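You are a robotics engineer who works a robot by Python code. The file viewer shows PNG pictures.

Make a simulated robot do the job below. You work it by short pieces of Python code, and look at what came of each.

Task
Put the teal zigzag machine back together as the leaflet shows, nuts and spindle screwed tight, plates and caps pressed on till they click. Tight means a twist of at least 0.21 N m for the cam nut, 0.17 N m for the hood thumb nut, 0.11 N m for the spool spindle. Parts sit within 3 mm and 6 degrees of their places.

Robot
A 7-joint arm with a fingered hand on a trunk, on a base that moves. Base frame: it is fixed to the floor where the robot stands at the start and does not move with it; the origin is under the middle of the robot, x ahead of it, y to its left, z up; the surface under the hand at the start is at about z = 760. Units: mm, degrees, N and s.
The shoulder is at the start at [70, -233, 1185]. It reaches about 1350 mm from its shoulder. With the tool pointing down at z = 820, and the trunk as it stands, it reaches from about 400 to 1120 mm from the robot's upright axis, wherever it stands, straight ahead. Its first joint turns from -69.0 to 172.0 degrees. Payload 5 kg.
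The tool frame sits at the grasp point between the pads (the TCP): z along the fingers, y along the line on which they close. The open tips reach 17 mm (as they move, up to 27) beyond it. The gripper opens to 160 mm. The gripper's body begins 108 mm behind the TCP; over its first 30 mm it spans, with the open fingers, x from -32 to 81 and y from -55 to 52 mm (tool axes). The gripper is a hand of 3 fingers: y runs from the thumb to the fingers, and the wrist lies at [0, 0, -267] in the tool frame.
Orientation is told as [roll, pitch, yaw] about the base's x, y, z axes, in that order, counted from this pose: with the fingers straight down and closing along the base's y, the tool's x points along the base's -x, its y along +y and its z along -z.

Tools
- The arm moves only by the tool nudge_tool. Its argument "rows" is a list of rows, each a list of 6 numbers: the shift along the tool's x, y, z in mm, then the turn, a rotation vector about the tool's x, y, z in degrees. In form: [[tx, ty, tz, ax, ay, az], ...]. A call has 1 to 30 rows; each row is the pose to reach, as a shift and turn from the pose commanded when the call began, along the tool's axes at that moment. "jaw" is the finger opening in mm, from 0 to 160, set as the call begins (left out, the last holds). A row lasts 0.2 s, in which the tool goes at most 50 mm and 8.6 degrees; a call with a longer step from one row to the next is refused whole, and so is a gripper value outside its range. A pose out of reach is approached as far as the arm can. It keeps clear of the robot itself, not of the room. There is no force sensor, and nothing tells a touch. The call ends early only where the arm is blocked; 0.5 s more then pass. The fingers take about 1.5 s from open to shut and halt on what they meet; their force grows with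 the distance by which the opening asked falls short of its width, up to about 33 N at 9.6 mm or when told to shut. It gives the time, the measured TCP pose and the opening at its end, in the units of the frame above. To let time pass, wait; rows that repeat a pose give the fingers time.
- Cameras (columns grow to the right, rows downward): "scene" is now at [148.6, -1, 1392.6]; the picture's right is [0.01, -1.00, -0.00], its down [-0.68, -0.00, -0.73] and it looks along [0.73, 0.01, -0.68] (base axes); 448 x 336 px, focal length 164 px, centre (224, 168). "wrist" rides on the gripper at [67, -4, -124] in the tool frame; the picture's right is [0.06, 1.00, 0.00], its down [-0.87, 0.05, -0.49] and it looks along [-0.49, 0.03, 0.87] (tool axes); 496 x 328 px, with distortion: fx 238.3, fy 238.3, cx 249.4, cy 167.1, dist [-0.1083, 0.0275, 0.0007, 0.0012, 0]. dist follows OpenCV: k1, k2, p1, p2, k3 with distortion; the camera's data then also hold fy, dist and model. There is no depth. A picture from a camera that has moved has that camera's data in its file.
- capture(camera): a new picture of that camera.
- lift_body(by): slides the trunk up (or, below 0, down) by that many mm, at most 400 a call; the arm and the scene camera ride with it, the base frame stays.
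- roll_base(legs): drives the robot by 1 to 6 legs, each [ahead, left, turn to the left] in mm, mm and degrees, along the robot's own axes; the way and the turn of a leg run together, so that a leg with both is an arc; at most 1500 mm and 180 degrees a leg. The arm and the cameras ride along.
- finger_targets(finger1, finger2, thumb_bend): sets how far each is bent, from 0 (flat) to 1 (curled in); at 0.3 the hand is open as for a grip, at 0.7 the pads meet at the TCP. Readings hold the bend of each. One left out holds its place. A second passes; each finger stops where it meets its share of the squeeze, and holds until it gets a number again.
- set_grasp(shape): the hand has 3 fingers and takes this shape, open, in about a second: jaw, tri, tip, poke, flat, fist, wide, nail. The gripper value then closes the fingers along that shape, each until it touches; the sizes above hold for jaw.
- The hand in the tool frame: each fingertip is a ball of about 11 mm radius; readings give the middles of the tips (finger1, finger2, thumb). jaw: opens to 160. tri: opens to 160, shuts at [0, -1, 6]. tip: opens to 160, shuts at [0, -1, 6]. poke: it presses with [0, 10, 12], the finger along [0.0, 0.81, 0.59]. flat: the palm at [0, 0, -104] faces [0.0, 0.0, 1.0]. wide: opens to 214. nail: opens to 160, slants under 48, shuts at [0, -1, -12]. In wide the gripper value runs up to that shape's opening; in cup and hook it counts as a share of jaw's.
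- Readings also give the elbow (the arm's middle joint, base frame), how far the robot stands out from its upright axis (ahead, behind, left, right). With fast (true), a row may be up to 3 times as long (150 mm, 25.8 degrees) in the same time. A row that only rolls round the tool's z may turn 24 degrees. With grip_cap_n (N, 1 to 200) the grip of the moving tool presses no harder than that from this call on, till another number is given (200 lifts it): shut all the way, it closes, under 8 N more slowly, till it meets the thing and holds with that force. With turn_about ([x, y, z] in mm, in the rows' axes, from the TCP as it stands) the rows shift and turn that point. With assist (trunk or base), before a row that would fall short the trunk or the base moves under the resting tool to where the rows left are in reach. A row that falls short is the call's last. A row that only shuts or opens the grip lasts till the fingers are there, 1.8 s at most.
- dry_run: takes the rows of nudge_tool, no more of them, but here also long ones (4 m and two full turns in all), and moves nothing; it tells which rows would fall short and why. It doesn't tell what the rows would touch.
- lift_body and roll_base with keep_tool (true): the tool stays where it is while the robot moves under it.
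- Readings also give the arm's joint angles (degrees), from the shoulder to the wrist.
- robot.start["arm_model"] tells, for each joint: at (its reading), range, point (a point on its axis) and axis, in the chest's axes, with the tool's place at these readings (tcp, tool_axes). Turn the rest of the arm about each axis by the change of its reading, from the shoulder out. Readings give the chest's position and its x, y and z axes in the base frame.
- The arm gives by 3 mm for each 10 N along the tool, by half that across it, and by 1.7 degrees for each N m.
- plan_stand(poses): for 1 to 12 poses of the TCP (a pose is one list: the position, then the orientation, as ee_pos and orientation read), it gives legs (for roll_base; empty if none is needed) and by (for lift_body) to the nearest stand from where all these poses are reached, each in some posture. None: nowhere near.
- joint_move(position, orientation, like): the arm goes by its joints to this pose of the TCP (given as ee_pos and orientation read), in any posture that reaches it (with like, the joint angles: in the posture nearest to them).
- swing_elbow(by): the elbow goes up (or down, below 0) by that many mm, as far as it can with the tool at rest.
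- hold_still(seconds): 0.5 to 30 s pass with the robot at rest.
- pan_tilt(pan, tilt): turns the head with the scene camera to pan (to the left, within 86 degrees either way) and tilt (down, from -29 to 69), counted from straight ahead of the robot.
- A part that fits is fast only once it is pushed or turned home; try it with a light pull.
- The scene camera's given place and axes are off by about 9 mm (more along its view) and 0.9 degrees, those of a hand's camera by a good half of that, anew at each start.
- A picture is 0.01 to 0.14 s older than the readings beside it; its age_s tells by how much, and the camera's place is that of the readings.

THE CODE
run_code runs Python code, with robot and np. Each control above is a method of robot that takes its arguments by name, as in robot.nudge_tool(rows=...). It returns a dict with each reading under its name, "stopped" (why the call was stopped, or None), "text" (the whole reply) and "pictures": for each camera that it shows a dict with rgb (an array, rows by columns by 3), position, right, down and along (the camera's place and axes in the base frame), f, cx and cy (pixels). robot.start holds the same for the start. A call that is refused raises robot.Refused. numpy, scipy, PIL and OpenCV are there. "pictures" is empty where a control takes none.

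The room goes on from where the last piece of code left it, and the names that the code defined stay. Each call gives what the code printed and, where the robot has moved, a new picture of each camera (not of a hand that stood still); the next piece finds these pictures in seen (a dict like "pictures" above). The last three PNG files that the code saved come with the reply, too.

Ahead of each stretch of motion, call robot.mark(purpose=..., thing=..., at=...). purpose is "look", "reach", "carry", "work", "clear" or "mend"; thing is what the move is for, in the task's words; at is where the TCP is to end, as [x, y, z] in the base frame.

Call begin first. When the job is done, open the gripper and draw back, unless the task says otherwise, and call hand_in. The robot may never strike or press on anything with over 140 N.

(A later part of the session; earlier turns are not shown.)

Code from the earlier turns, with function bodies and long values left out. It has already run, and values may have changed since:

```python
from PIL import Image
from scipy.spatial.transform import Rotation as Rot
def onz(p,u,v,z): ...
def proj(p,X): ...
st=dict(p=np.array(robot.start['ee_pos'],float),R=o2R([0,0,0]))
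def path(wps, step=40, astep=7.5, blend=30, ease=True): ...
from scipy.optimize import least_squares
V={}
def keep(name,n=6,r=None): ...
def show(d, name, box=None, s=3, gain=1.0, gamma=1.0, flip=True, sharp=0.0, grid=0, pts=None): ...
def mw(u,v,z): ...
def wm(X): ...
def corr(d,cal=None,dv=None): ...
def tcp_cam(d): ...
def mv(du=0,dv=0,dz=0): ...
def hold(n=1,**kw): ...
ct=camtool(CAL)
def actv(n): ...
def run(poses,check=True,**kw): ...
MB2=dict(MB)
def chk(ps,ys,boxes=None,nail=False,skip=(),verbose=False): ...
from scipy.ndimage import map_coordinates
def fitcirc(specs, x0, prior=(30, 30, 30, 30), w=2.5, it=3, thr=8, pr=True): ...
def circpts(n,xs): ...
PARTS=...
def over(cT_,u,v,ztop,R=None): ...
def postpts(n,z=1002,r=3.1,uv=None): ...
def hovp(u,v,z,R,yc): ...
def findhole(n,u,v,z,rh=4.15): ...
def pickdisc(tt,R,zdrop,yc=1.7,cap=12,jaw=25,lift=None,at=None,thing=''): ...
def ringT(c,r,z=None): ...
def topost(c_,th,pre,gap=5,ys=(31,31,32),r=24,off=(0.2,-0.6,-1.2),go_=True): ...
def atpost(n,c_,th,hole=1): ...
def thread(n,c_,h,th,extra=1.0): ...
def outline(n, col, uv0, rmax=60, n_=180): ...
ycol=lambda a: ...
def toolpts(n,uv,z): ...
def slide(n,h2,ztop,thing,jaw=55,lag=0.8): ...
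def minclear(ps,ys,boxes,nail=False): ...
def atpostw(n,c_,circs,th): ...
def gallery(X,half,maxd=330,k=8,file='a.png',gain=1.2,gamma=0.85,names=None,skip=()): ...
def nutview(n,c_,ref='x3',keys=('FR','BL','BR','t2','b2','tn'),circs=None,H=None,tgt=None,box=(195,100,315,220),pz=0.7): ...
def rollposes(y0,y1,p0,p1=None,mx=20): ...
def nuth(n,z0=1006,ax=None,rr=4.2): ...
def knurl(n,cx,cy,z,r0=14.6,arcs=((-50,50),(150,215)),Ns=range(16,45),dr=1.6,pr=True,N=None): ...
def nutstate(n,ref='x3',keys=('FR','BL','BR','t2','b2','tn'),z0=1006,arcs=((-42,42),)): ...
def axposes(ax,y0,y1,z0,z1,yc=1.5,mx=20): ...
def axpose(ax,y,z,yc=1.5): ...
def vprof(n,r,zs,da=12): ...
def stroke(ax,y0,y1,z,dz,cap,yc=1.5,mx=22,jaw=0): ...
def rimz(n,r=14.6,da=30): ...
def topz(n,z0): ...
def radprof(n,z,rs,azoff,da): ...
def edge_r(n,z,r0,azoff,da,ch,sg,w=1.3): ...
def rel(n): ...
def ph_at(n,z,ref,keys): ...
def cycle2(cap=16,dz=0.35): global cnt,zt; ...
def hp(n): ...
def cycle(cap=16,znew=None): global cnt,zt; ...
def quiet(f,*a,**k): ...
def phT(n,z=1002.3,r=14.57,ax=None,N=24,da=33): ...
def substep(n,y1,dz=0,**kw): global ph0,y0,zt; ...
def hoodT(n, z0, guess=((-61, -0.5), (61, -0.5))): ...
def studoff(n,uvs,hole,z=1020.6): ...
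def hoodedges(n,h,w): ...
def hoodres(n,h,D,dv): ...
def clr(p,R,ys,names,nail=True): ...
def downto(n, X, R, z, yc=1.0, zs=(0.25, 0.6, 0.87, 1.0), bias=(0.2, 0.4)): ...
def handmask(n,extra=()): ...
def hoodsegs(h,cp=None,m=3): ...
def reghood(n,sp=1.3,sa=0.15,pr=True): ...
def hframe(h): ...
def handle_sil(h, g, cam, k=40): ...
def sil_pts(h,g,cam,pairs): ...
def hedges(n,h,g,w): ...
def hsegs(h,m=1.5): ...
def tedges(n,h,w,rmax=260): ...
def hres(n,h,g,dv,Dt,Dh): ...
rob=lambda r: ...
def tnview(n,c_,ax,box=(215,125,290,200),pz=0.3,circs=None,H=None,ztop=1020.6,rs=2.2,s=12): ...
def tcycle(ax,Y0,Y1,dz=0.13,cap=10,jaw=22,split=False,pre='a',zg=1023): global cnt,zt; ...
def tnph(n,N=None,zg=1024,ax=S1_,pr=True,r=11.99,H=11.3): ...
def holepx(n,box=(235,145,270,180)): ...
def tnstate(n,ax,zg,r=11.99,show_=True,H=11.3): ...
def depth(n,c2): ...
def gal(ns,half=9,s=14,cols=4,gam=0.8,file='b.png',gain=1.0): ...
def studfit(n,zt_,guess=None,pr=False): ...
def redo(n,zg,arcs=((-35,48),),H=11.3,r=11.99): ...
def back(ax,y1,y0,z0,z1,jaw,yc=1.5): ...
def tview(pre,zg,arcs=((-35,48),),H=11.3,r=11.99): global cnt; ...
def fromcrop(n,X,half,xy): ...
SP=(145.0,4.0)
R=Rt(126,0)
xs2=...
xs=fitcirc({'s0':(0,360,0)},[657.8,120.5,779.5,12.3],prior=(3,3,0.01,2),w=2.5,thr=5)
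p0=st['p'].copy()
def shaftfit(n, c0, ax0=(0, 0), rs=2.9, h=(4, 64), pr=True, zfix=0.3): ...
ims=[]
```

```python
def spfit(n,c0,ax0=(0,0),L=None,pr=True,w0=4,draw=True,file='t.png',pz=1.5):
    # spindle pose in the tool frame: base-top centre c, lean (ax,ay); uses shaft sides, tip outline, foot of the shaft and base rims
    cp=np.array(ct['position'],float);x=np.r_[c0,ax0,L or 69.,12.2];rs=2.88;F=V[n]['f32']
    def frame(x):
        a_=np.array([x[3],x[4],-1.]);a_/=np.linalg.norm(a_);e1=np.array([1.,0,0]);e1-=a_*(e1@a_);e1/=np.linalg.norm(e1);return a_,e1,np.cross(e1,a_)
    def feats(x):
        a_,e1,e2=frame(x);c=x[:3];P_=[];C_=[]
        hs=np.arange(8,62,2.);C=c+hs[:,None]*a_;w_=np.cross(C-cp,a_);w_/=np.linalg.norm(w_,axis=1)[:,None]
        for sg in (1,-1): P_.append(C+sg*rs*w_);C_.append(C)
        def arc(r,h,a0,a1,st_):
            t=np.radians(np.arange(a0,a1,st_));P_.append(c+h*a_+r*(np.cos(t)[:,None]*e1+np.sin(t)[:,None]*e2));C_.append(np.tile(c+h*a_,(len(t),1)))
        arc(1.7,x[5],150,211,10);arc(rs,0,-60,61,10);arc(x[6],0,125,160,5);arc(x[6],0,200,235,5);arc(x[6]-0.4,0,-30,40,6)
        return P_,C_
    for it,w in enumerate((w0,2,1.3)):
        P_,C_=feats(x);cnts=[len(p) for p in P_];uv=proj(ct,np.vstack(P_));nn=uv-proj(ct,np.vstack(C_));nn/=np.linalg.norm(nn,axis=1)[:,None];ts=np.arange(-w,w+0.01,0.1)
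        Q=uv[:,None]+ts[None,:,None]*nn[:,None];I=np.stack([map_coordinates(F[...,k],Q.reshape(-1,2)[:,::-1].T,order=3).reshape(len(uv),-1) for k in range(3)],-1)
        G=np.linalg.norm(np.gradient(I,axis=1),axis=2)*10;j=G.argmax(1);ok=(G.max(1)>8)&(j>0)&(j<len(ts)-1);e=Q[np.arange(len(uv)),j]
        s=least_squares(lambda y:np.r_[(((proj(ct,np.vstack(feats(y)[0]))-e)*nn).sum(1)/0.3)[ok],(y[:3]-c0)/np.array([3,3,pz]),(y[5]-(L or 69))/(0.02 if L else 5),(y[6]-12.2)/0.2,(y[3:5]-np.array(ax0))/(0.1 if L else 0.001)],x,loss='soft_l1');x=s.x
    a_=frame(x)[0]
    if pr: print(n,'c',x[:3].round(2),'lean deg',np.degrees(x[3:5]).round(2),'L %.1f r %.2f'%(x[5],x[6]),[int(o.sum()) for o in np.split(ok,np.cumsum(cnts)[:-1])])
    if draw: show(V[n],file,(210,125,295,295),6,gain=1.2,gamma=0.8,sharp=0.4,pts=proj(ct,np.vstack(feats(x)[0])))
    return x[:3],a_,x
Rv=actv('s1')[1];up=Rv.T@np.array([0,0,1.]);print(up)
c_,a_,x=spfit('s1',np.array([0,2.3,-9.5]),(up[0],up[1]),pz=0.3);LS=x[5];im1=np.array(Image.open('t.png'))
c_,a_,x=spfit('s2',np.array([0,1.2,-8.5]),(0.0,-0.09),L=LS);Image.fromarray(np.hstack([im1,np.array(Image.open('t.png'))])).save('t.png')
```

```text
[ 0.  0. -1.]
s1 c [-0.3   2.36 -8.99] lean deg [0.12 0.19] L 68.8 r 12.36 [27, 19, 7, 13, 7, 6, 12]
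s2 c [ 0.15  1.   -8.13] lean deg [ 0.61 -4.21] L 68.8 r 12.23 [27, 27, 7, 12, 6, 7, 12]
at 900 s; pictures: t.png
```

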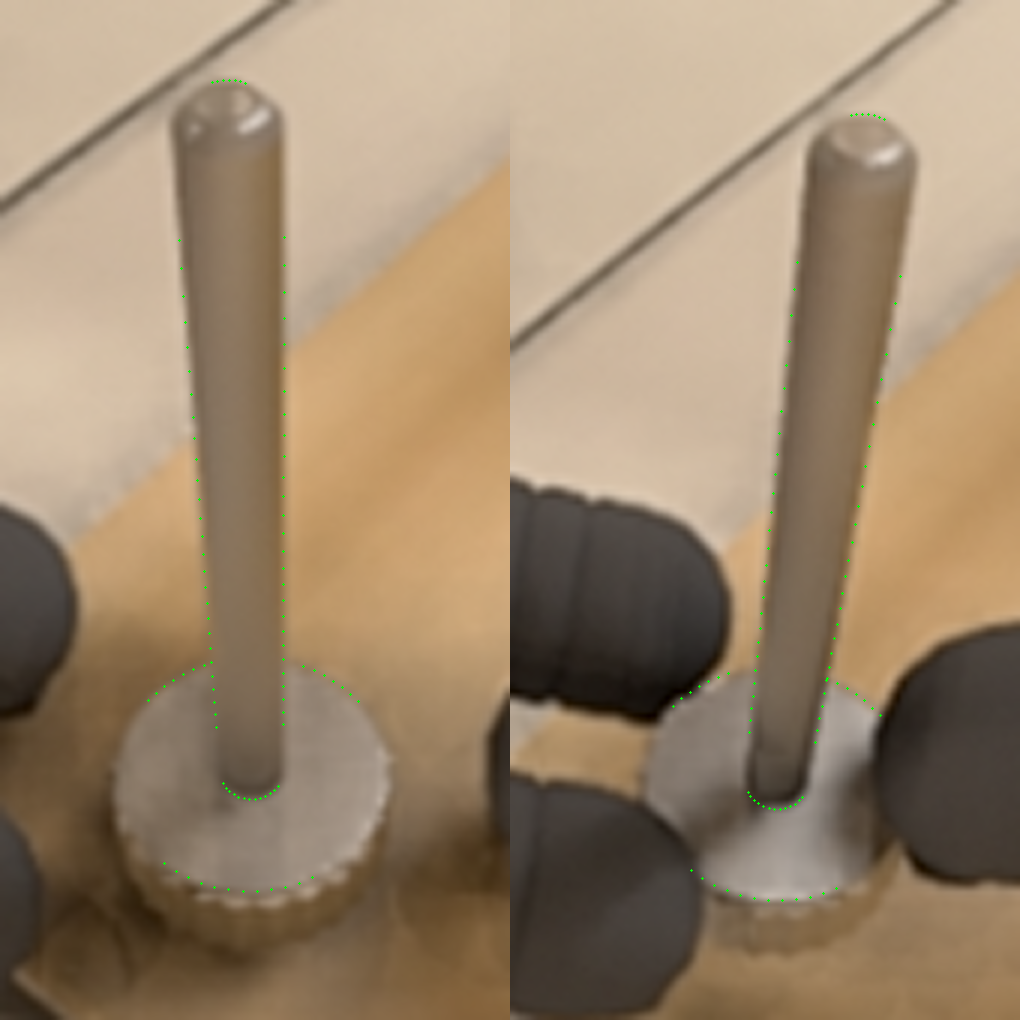

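```python
PARTS.pop('spindle');PARTS.pop('spindle2')
def upright(R,a_):
    w=R@a_;k=np.cross(w,[0,0,1.]);s=np.linalg.norm(k);return Rot.from_rotvec(k/s*np.arcsin(s)).as_matrix()@R if s>1e-9 else R
HS=12.0
cS,aS=c_.copy(),a_.copy();R2=upright(R,aS);cbS=cS-HS*aS
hv,_=over(cbS,SP[0],SP[1]-0.5,964.5+42,R2)
p0=st['p'].copy()
wps=[(p0+[0,0,45],R),(mw(400,135,990),R2),(mw(215,40,1030),R2),(hv+[0,0,10],R2),(hv,R2)]
ps=path(wps,step=32,blend=30);chk(ps,(16,16,-19),nail=True)
chk([over(cbS,SP[0],SP[1],z,R2) for z in (990,975,965,959)],(16,16,-19),nail=True,skip=('sp',))
assert minclear(ps,(16,16,-19),MB2,nail=True)>10
run(ps);keep('s3');V['s3']['dv']=np.zeros(6);print(st['r']['fingertips'])
c_,a_,x=spfit('s3',cS,(aS[0],aS[1]),L=LS,draw=False)
show(V['s3'],'a.png',(150,40,350,300),4,gain=1.1,gamma=0.9,sharp=0.4,pts=circpts('s3',[(SP[0],SP[1],964.5,2.3)])[::3])
```

```text
22 rows [(24.5, 'hood', 'th1', 21), (28.5, 'sp', 'th0', 21), (29.2, 'leaflet', 'f21', 16), (31.0, 'nutR', 'th1', 21), (40.5, 'board', 'th0', 0), (46.5, 'table', 'th0', 0), (55.2, 'arm', 'f20', 21)]
4 rows [(7.7, 'arm', 'f20', 3), (7.7, 'col', 'f20', 3), (9.9, 'hood', 'th1', 3), (11.3, 'wheel', 'f11', 3), (29.6, 'nutR', 'th1', 0), (71.2, 'handle', 'th2', 3), (74.2, 'leaflet', 'f12', 3)]
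t=905.4 pos=[555.0, 169.2, 1012.7] ori=[-4.2, 0.6, 140.1] w=11.6 stop=None err [ 2.38 -0.76  2.23] [ 0.    0.   -0.18]
[[14.8, 15.4, -12.0], [-15.6, 14.9, -11.9], [0.6, -20.2, -12.4]]
s3 c [-0.81  0.36 -5.28] lean deg [ 2.91 -3.65] L 68.8 r 12.28 [11, 14, 5, 7, 6, 4, 12]
at 905 s; pictures: scene, wrist, a.png
```

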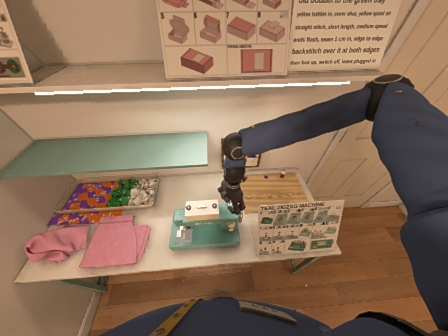

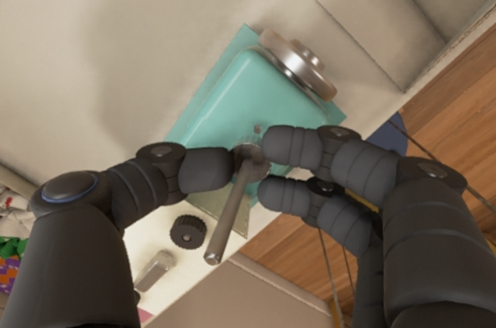

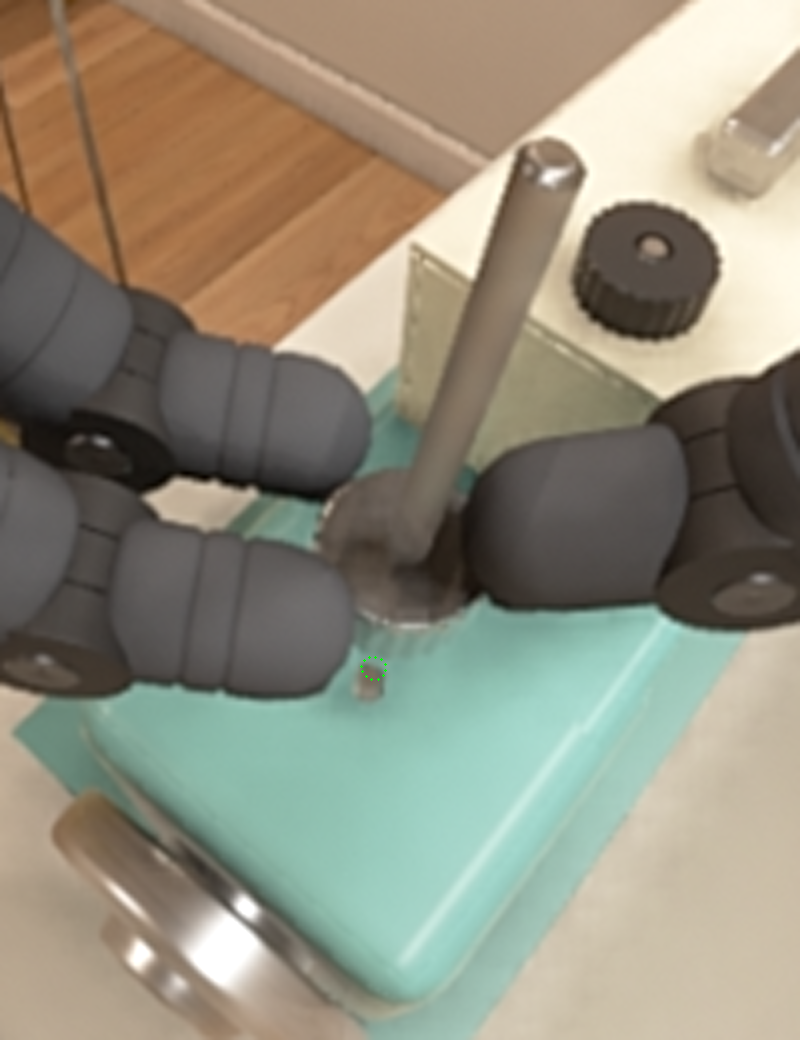

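```python
c_,a_,x=spfit('s3',np.array([0.3,0.8,-7.]),(0.02,-0.17),L=LS,draw=False)
c_,a_,x=spfit('s3',c_,(a_[0],a_[1]),L=LS,draw=False,w0=2.5)
c_,a_,x=spfit('s3',c_,(a_[0],a_[1]),L=LS,w0=2)
show(V['s3'],'a.png',(220,110,290,195),12,gain=1.4,gamma=0.8,sharp=0.6,pts=circpts('s3',[(SP[0],SP[1],964.5,2.3)])[::3])
```

```text
s3 c [-0.18 -0.17 -6.44] lean deg [ 1.99 -9.71] L 68.8 r 12.31 [25, 21, 7, 10, 6, 3, 12]
s3 c [-0.18 -0.17 -6.44] lean deg [ 2.01 -9.7 ] L 68.8 r 12.29 [25, 21, 7, 10, 6, 3, 12]
s3 c [-0.19 -0.17 -6.43] lean deg [ 2.  -9.7] L 68.8 r 12.29 [25, 21, 7, 10, 6, 3, 12]
at 905 s; pictures: t.png, a.png
```

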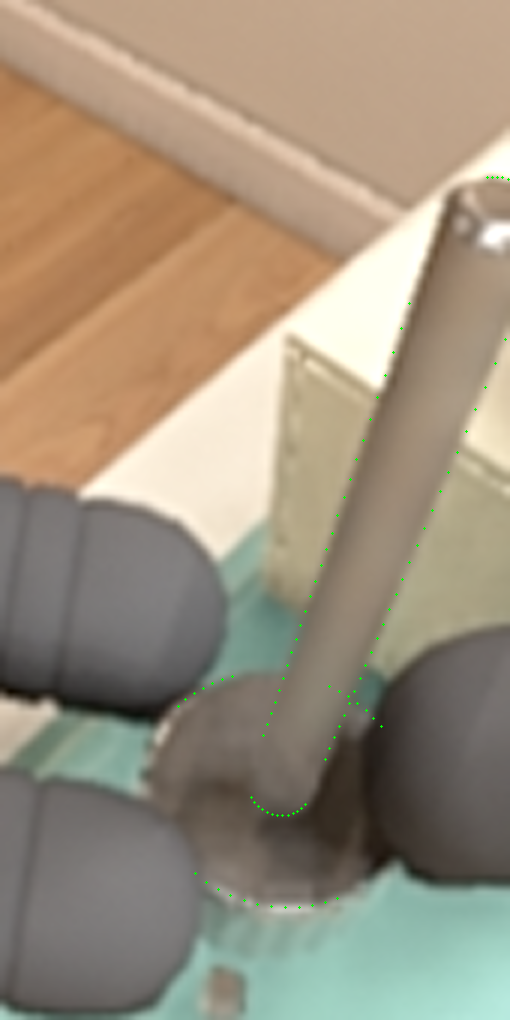

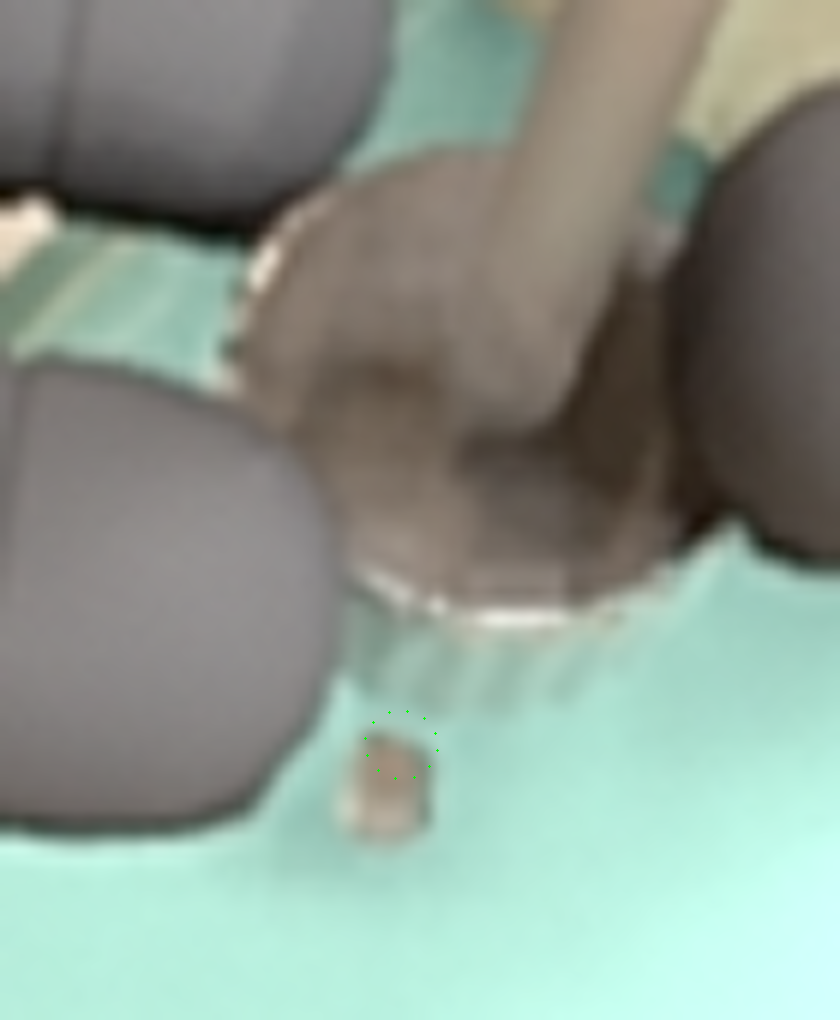

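```python
cS,aS=c_.copy(),a_.copy();cbS=cS-HS*aS;print(cbS)
uv=np.array([290-390.5/12-0.5,195-768.5/12-0.5]);p,Rv=actv('s3')
for z in (963.5,964.5,965.5): print(wm(onz(corr(V['s3']),*uv,z)).round(2))
print(wm(p),wm(V['s3']['meas'][0]),wm(st['p']))
show(V['s3'],'a.png',(110,10,370,328),4,gain=1.0,gamma=1.0,sharp=0.4,flip=False,grid=20)
```

```text
[-0.6   1.83  5.4 ]
[146.38   4.29 963.5 ]
[146.69   4.49 964.5 ]
[146.99   4.69 965.5 ]
[ 145.63    7.38 1012.96] [ 145.33    6.88 1012.7 ] [ 144.01    4.75 1010.47]
at 905 s; pictures: a.png
```

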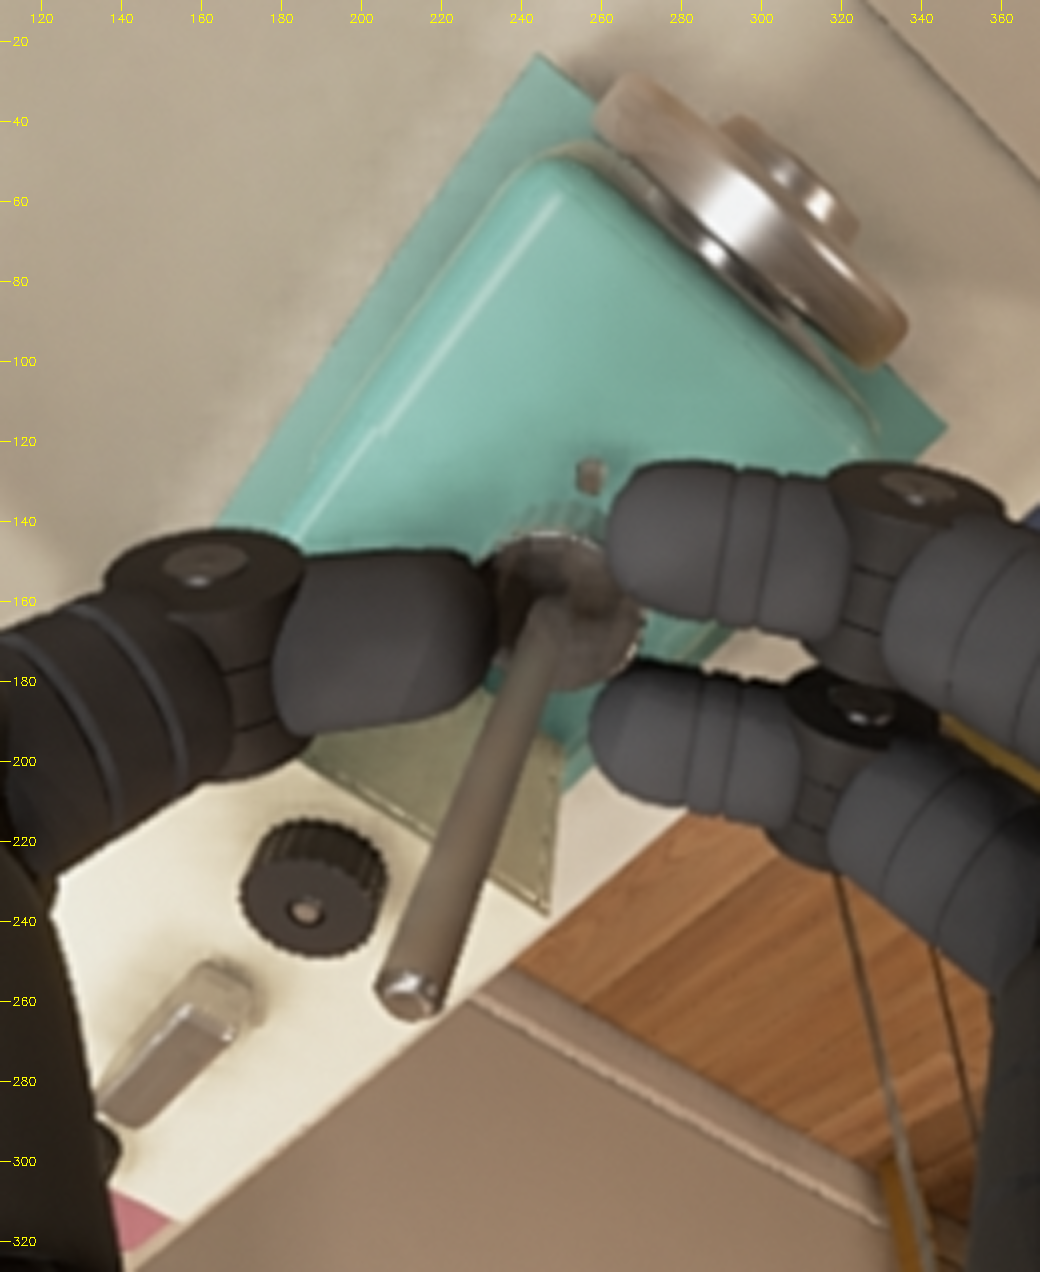

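```python
def segedges(d,uv,w=2.5):
    t=np.gradient(uv,axis=0);n=np.c_[t[:,1],-t[:,0]];n/=np.linalg.norm(n,axis=1)[:,None];s=np.arange(-w-0.5,w+0.51,0.125);Q=uv[:,None,:]+n[:,None,:]*s[None,:,None]
    a_=np.stack([map_coordinates(d['f32'][...,k],[Q[...,1],Q[...,0]],order=3,mode='nearest') for k in range(3)],-1)
    gr=a_[:,8:]-a_[:,:-8];ss=s[4:-4];return n,gr,ss,a_
def mklm(n,segs):
    d=V[n];c=corr(d);L=[]
    for nm,(p0,p1,z) in segs.items():
        uv=np.linspace(p0,p1,max(5,int(np.linalg.norm(np.subtract(p1,p0))/2)));nn,gr,ss,a_=segedges(d,uv,2.0);m=np.linalg.norm(gr,axis=2);i=m.argmax(1);e=uv+nn*ss[i][:,None]
        P_=np.array([onz(c,*q,z) for q in e]);g=gr[np.arange(len(i)),i].mean(0);m0=P_.mean(0);u_=np.linalg.svd(P_-m0)[2][0];u_*=np.sign(u_@(P_[-1]-P_[0]));t=(P_-m0)@u_
        print(nm,wm(P_[0]).round(1),wm(P_[-1]).round(1),'rms %.2f'%np.sqrt(np.mean(np.sum((P_-m0-t[:,None]*u_)**2,1))),g.round(0));L.append((nm,m0+t[:,None]*u_,g))
    return L
def reglm(n,L,sp=1.3,sa=0.12,pr=True,file=None):
    d=V[n];x=np.zeros(6)
    for w in (5,2.5,1.5):
        D=[];c=corr(d,dv=x)
        for nm,P_,g in L:
            uv=proj(c,P_);nn,gr,ss,a_=segedges(d,uv,w);m=gr@(g/np.linalg.norm(g));i=m.argmax(1);G=gr[np.arange(len(i)),i]
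            ok=(i>0)&(i<len(ss)-1)&(m.max(1)>0.4*np.linalg.norm(g))&(m.max(1)<2.2*np.linalg.norm(g))&(m.max(1)>0.85*np.linalg.norm(G,axis=1))&(uv[:,0]>4)&(uv[:,0]<492)&(uv[:,1]>4)&(uv[:,1]<324)&(a_.mean(2).min(1)>45)
            D.append((nm,P_[ok],(uv+nn*ss[i][:,None])[ok],nn[ok]))
        f=lambda y:[((proj(corr(d,dv=y),P_)-e)*nn).sum(1) if len(P_) else np.zeros(0) for nm,P_,e,nn in D]
        s=least_squares(lambda y:np.r_[np.concatenate([r_/0.25/np.sqrt(max(1,len(r_)/4)) for r_ in f(y)]),y[:3]/sp,y[3:]/sa],x,loss='soft_l1');x=s.x
    d['dv']=x
    if pr: print(n,'dv',x.round(2),[(D[k][0],len(r_),round(float(r_.mean()),2) if len(r_) else None) for k,r_ in enumerate(f(x))])
    return np.vstack([q[2] for q in D])
V['s3']['dv']=np.r_[0.5*(V['s3']['meas'][0]-tcp_cam(V['s3'])[0])+[0,0,-0.7],0,0,0]
LM=mklm('s3',dict(hoodR1=((187,200.8),(216,220),1009.4),hoodR2=((232,229.5),(245,237.5),1009.4),hoodF=((222,263.5),(237,250.5),1009.4),hoodF2=((160,314),(206,276),1009.4),armB=((196,104),(232,58),950),armR=((262,53),(280,69),950),armR2=((300,88),(322,108),950),bedB=((170,131),(240,27),821.9),bedR=((247,25),(258,33),821.9),bedR2=((333,103),(344,114),821.9),hoodB=((238,188),(248,194),956)))
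pts=reglm('s3',LM)
SPv=wm(onz(corr(V['s3']),*uv,964.5));print(SPv)
show(V['s3'],'a.png',(110,10,370,328),4,gain=1.0,gamma=1.0,sharp=0.4,flip=False,pts=pts)
R3=upright(R,aS);print(Rot.from_matrix(R.T@R3).as_rotvec(degrees=True))
chk([over(cbS,SP[0],SP[1],z,R3) for z in (990,975,967,959)],(16,16,-19),nail=True,skip=('sp',))
```

```text
hoodR1 [  91.    17.3 1009.4] [  91.5   -7.1 1009.4] rms 0.06 [-41. -39. -38.]
hoodR2 [  91.8  -20.8 1009.4] [  91.5  -32.7 1009.4] rms 0.06 [-44. -47. -49.]
hoodF [  57.3  -35.3 1009.4] [  77.3  -36.3 1009.4] rms 0.25 [31. 35. 35.]
hoodF2 [ -57.5  -37.  1009.4] [  33.4  -36.5 1009.4] rms 0.13 [33. 37. 37.]
armB [128.   51.7 950. ] [173.5  50.4 950. ] rms 0.47 [-6. -6. -6.]
armR [191.1  36.4 950. ] [189.3  19.3 950. ] rms 0.80 [12.  7.  8.]
armR2 [190.8  -1.3 950. ] [188.2 -24.9 950. ] rms 0.94 [-2. -8. -8.]
bedB [ 21.1  72.4 821.9] [189.1  73.6 821.9] rms 0.25 [16.  3.  1.]
bedR [196.5  68.6 821.9] [195.6  53.1 821.9] rms 0.47 [  3.  -9. -10.]
bedR2 [197.5 -74.7 821.9] [196.7 -96.6 821.9] rms 0.06 [29. 15. 14.]
hoodB [ 89.9 -19.7 956. ] [ 91.  -30.6 956. ] rms 1.24 [-6. -3. -1.]
s3 dv [ 0.31  0.06 -0.72  0.    0.08  0.04] [('hoodR1', 17, 0.03), ('hoodR2', 7, 0.01), ('hoodF', 9, 0.01), ('hoodF2', 29, -0.05), ('armB', 28, 0.23), ('armR', 11, -0.53), ('armR2', 8, 0.41), ('bedB', 59, -0.08), ('bedR', 5, 0.55), ('bedR2', 7, -0.11), ('hoodB', 3, 0.05)]
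[146.86   4.66 964.5 ]
[ 9.61  1.98 -0.  ]
4 rows [(7.4, 'arm', 'f20', 3), (7.4, 'col', 'f20', 3), (8.8, 'wheel', 'f11', 3), (12.0, 'hood', 'th1', 3), (29.1, 'nutR', 'th2', 3), (71.0, 'handle', 'th2', 3), (72.0, 'leaflet', 'f12', 3)]
at 905 s; pictures: a.png
```

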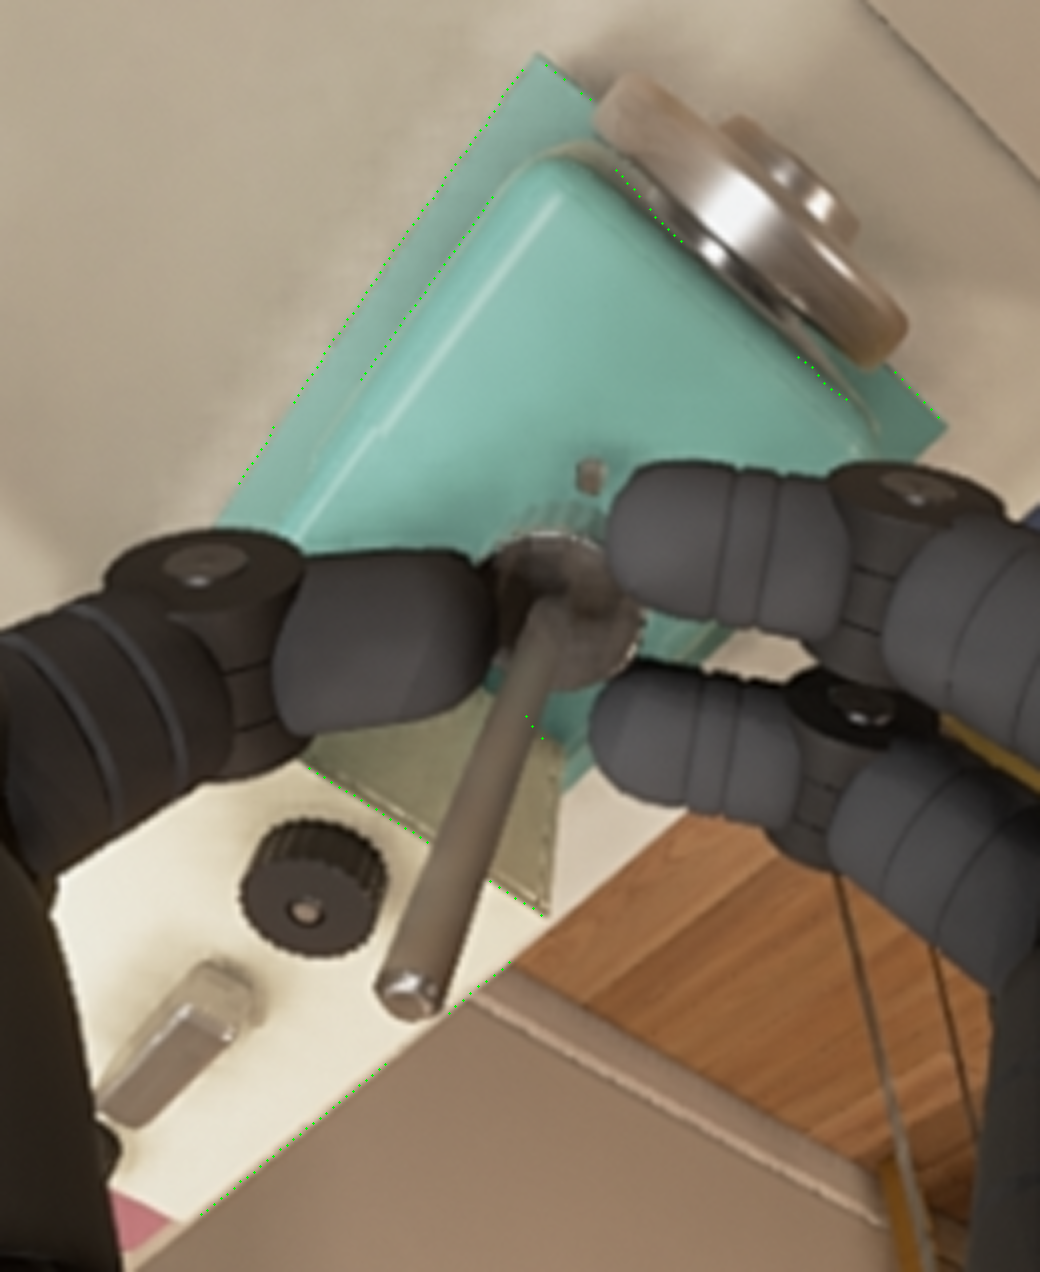

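```python
LM=[l for l in LM if l[0] in ('hoodR1','hoodR2','hoodF','hoodF2','armB','bedB','bedR2')]
reglm('s3',LM);SPv=wm(onz(corr(V['s3']),*uv,964.5));print(SPv)
hv,_=over(cbS,145.4,2.9,964.5+2.8,R3)
run(path([(hv,R3)],step=20,astep=4),grip_cap_n=9)
def spview(n,c0,a0,reg=True):
    keep(n);V[n]['dv']=np.zeros(6)
    pts=reglm(n,LM) if reg else np.zeros((0,2))
    c_,a_,x=spfit(n,c0,(a0[0],a0[1]),L=LS,draw=False,pr=False);c_,a_,x=spfit(n,c_,(a_[0],a_[1]),L=LS,w0=2.5)
    p,Rv=actv(n);hb=wm(p+Rv@(c_-HS*a_));aw=wm(p+Rv@a_)-wm(p)
    print('foot',hb.round(2),'stud',SPv.round(2),'world lean deg',np.degrees(aw[:2]).round(1),'tcp',wm(p).round(1),'meas',wm(V[n]['meas'][0]).round(1),'cmd',wm(st['p']).round(1),st['r']['fingertips'])
    show(V[n],'a.png',(90,0,400,328),3,gain=1.0,gamma=1.0,sharp=0.4,flip=False,pts=np.r_[pts,circpts(n,[(SPv[0],SPv[1],964.5,2.3)])[::3]])
    return c_,a_,hb
c_,a_,hb=spview('s4',cS,aS)
```

```text
s3 dv [ 0.61 -0.38 -0.64  0.08  0.15 -0.01] [('hoodR1', 17, -0.01), ('hoodR2', 7, 0.05), ('hoodF', 9, 0.03), ('hoodF2', 29, -0.04), ('armB', 29, 0.18), ('bedB', 59, -0.09), ('bedR2', 7, -0.04)]
[147.     4.71 964.5 ]
t=906.5 pos=[553.1, 168.7, 973.4] ori=[-9.6, 2.0, 140.0] w=11.5 stop=None err [1.04 0.12 0.46] [-0.03 -0.02 -0.13]
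s4 dv [ 0.15 -1.82  1.34  0.47  0.09  0.05] [('hoodR1', 17, 0.08), ('hoodR2', 7, -0.03), ('hoodF', 9, -0.15), ('hoodF2', 7, 0.01), ('armB', 2, 0.18), ('bedB', 59, -0.03), ('bedR2', 7, -0.09)]
s4 c [ 0.67 -0.65 -9.66] lean deg [ 4.14 -8.68] L 68.8 r 12.52 [16, 24, 5, 11, 3, 1, 12]
foot [147.86   4.91 972.13] stud [147.     4.71 964.5 ] world lean deg [2.8 0.4] tcp [147.5   5.6 974.5] meas [145.3   4.9 973.4] cmd [145.2   3.9 972.9] [[14.8, 15.4, -12.0], [-15.6, 14.9, -11.9], [0.6, -20.2, -12.4]]
at 906 s; pictures: scene, wrist, t.png, a.png
```

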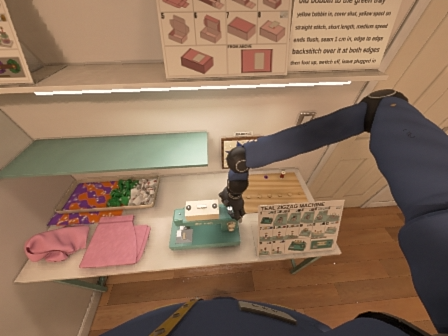

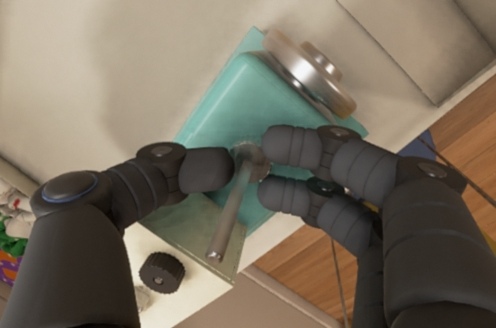

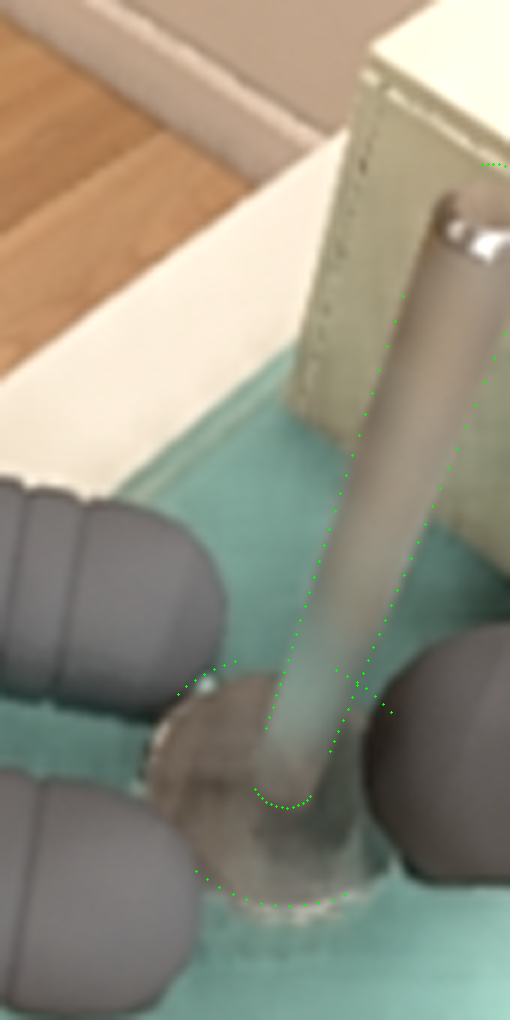

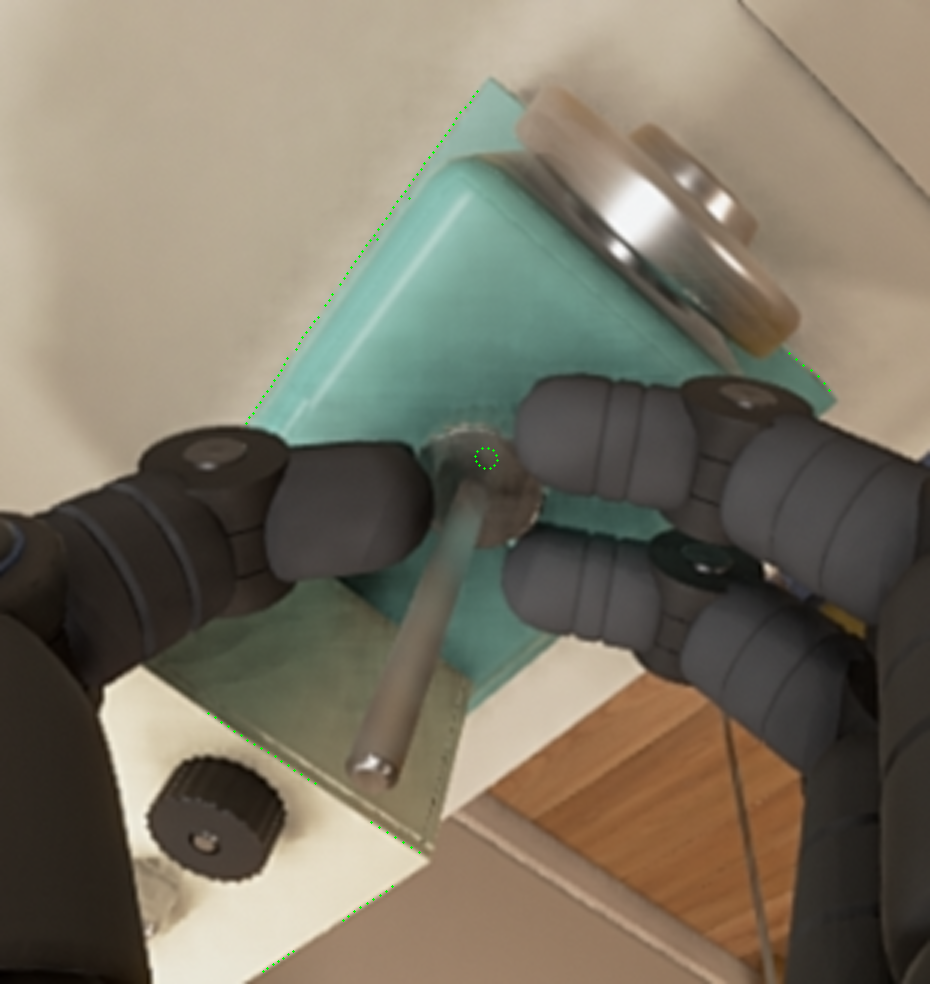

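```python
p0=st['p'].copy()
run([(p0+mv(-0.1,-0.1,-3),R3),(p0+mv(-0.2,-0.2,-6),R3)])
keep('s5');V['s5']['dv']=np.zeros(6);pts=reglm('s5',LM);p,Rv=actv('s5')
print('tcp',wm(p).round(1),'raw',wm(tcp_cam(V['s5'])[0]).round(1),'meas',wm(V['s5']['meas'][0]).round(1),'cmd',wm(st['p']).round(1),st['r']['fingertips'])
def side(ns,box,s=6,file='t.png',**kw):
    ims=[]
    for n in ns: show(V[n],file,box,s,**kw);ims.append(np.array(Image.open(file)))
    Image.fromarray(np.hstack(ims)).save(file)
side(['s3','s4','s5'],(195,120,285,275),5,gain=1.2,gamma=0.8,sharp=0.4)
```

```text
t=907.2 pos=[554.4, 169.8, 967.7] ori=[-9.7, 2.0, 140.0] w=11.6 stop=None err [2.58 1.07 0.76] [ 0.05 -0.08 -0.13]
s5 dv [ 1.03 -3.35 -0.33  0.53  0.23  0.03] [('hoodR1', 17, 0.06), ('hoodR2', 7, 0.01), ('hoodF', 9, -0.21), ('hoodF2', 2, 0.05), ('armB', 3, 0.16), ('bedB', 60, -0.07), ('bedR2', 7, -0.15)]
tcp [147.3   6.3 969.9] raw [145.1   6.4 969.6] meas [144.6   6.4 967.7] cmd [145.    3.7 966.9] [[14.8, 15.4, -12.0], [-15.6, 14.9, -11.9], [0.6, -20.2, -12.4]]
at 907 s; pictures: scene, wrist, t.png
```

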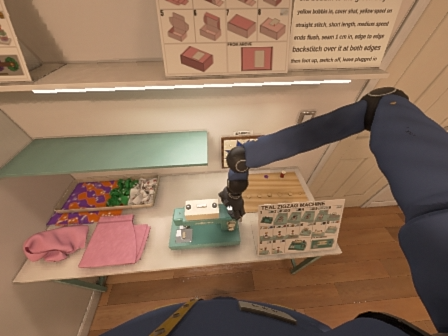

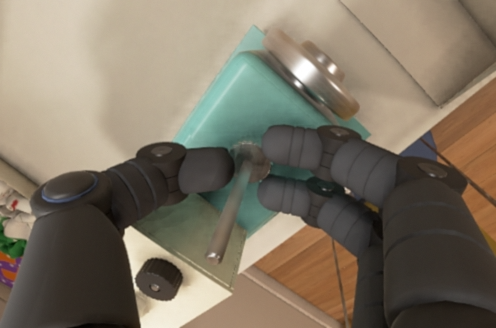

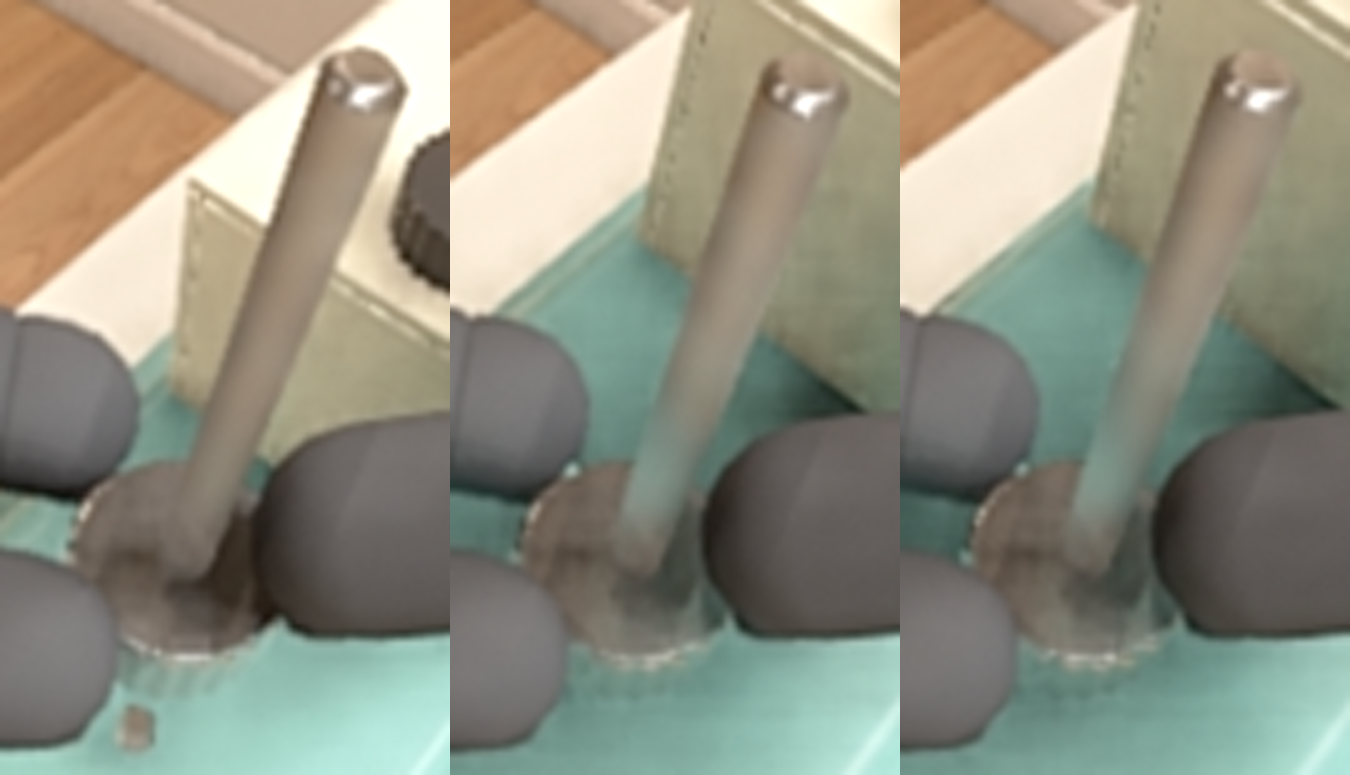

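```python
def relreg(n,ref,L):
    # translation of view n against view ref, orientation held as in ref + the readings' change
    d=V[n];pts=reglm(n,L,sp=3,sa=0.12,pr=False);return wm(actv(n)[0]),d['dv'][3:].round(2)
p0=st['p'].copy()
run([(p0+mv(0,-0.6,-1.0),R3),(p0+mv(0,-0.8,-3),R3)])
keep('s6');V['s6']['dv']=np.zeros(6)
for n in ('s4','s5','s6'): print(n,*relreg(n,'s4',LM),'raw',wm(tcp_cam(V[n])[0]).round(1),'meas',wm(V[n]['meas'][0]).round(1),'cmd',wm(V[n]['cmd'][0]).round(1))
print(st['r']['fingertips'])
side(['s4','s5','s6'],(195,120,285,275),5,gain=1.2,gamma=0.8,sharp=0.4)
```

```text
t=907.8 pos=[553.0, 169.5, 965.0] ori=[-9.6, 1.9, 140.0] w=11.6 stop=None err [1.96 0.97 1.06] [ 0.04  0.06 -0.13]
s4 [147.65   5.66 974.57] [0.49 0.13 0.04] raw [146.7   5.9 972.6] meas [145.3   4.9 973.4] cmd [145.2   3.9 972.9]
s5 [147.31   6.27 969.9 ] [0.51 0.22 0.  ] raw [145.1   6.4 969.6] meas [144.6   6.4 967.7] cmd [145.    3.7 966.9]
s6 [150.42   8.65 967.5 ] [1.57 1.73 0.67] raw [145.8   6.7 965.1] meas [144.5   5.  965. ] cmd [145.    2.9 963.9]
[[14.8, 15.4, -12.0], [-14.4, 15.7, -13.1], [0.6, -20.2, -12.4]]
at 908 s; pictures: scene, wrist, t.png
```

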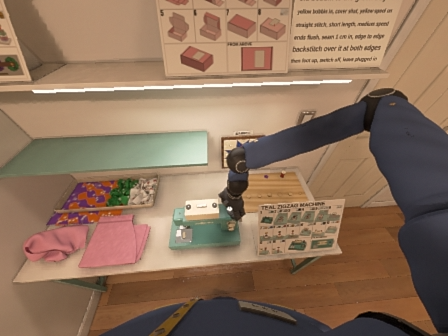

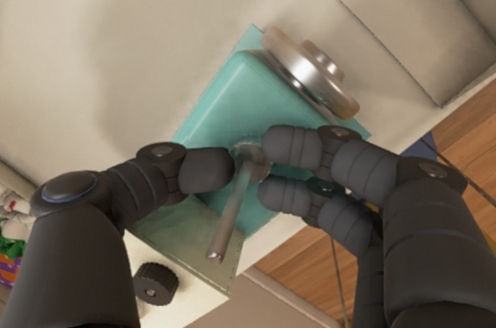

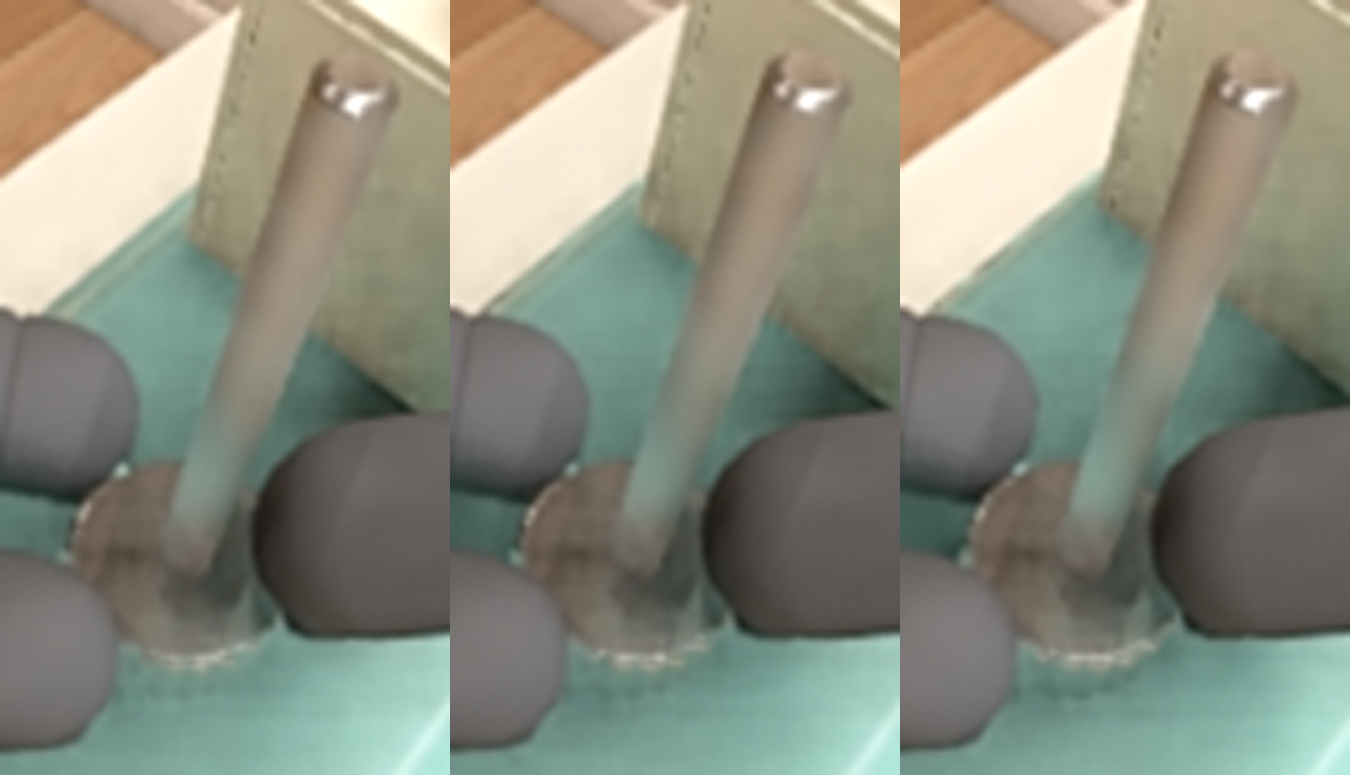

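```python
foot=st['p']+R3@cbS;print(wm(foot))
def about(F,dyaw,dz,R_=None,cb=None):
    Q=Rot.from_euler('z',dyaw,degrees=True).as_matrix();Rn=Q@R3;return (F+[0,0,dz]-Rn@cbS,Rn)
F=foot+mv(0,0.3,0)
ps=[about(F,d,z) for d,z in ((0,-1.2),(-6,-1.5),(-14,-1.5),(-22,-1.5),(-30,-1.6),(-38,-1.6),(-43,-1.6))]
chk(ps,(16,16,-19),nail=True,skip=('sp',));chk(ps[-1:],(23,23,-24),nail=True,skip=('sp',))
assert minclear(ps,(23,23,-24),{k:MB2[k] for k in ('hood','nutR','wheel')},nail=True)>3
robot.mark(purpose='work',thing='spool spindle',at=list(map(float,ps[-1][0])))
run(ps);keep('s7');V['s7']['dv']=np.zeros(6);print(st['r']['fingertips'],wm(tcp_cam(V['s7'])[0]).round(1),wm(V['s7']['meas'][0]).round(1),wm(st['p']).round(1))
side(['s6','s7'],(195,120,285,275),6,gain=1.2,gamma=0.8,sharp=0.4)
```

```text
[145.2   1.9 958.3]
7 rows [(5.1, 'arm', 'f20', 6), (5.1, 'col', 'f20', 6), (7.0, 'wheel', 'f11', 0), (11.4, 'hood', 'th1', 0), (27.5, 'nutR', 'th2', 0), (70.2, 'handle', 'th2', 0), (71.9, 'leaflet', 'f12', 0)]
1 rows [(3.9, 'arm', 'f20', 0), (3.9, 'col', 'f20', 0), (23.9, 'hood', 'f21', 0), (26.3, 'wheel', 'f10', 0), (49.1, 'nutR', 'f20', 0), (83.4, 'leaflet', 'cam', 0), (87.4, 'handle', 'palm', 0)]
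t=909.7 pos=[553.7, 168.0, 967.5] ori=[-9.4, 2.1, 97.0] w=12.6 stop=None err [2.31 0.12 5.16] [-0.16  0.19 -0.14]
[[14.9, 16.4, -11.8], [-15.1, 15.6, -11.7], [-0.1, -20.1, -14.2]] [146.3   4.7 964. ] [146.2   5.3 967.5] [145.7   3.  962.3]
at 910 s; pictures: scene, wrist, t.png
```

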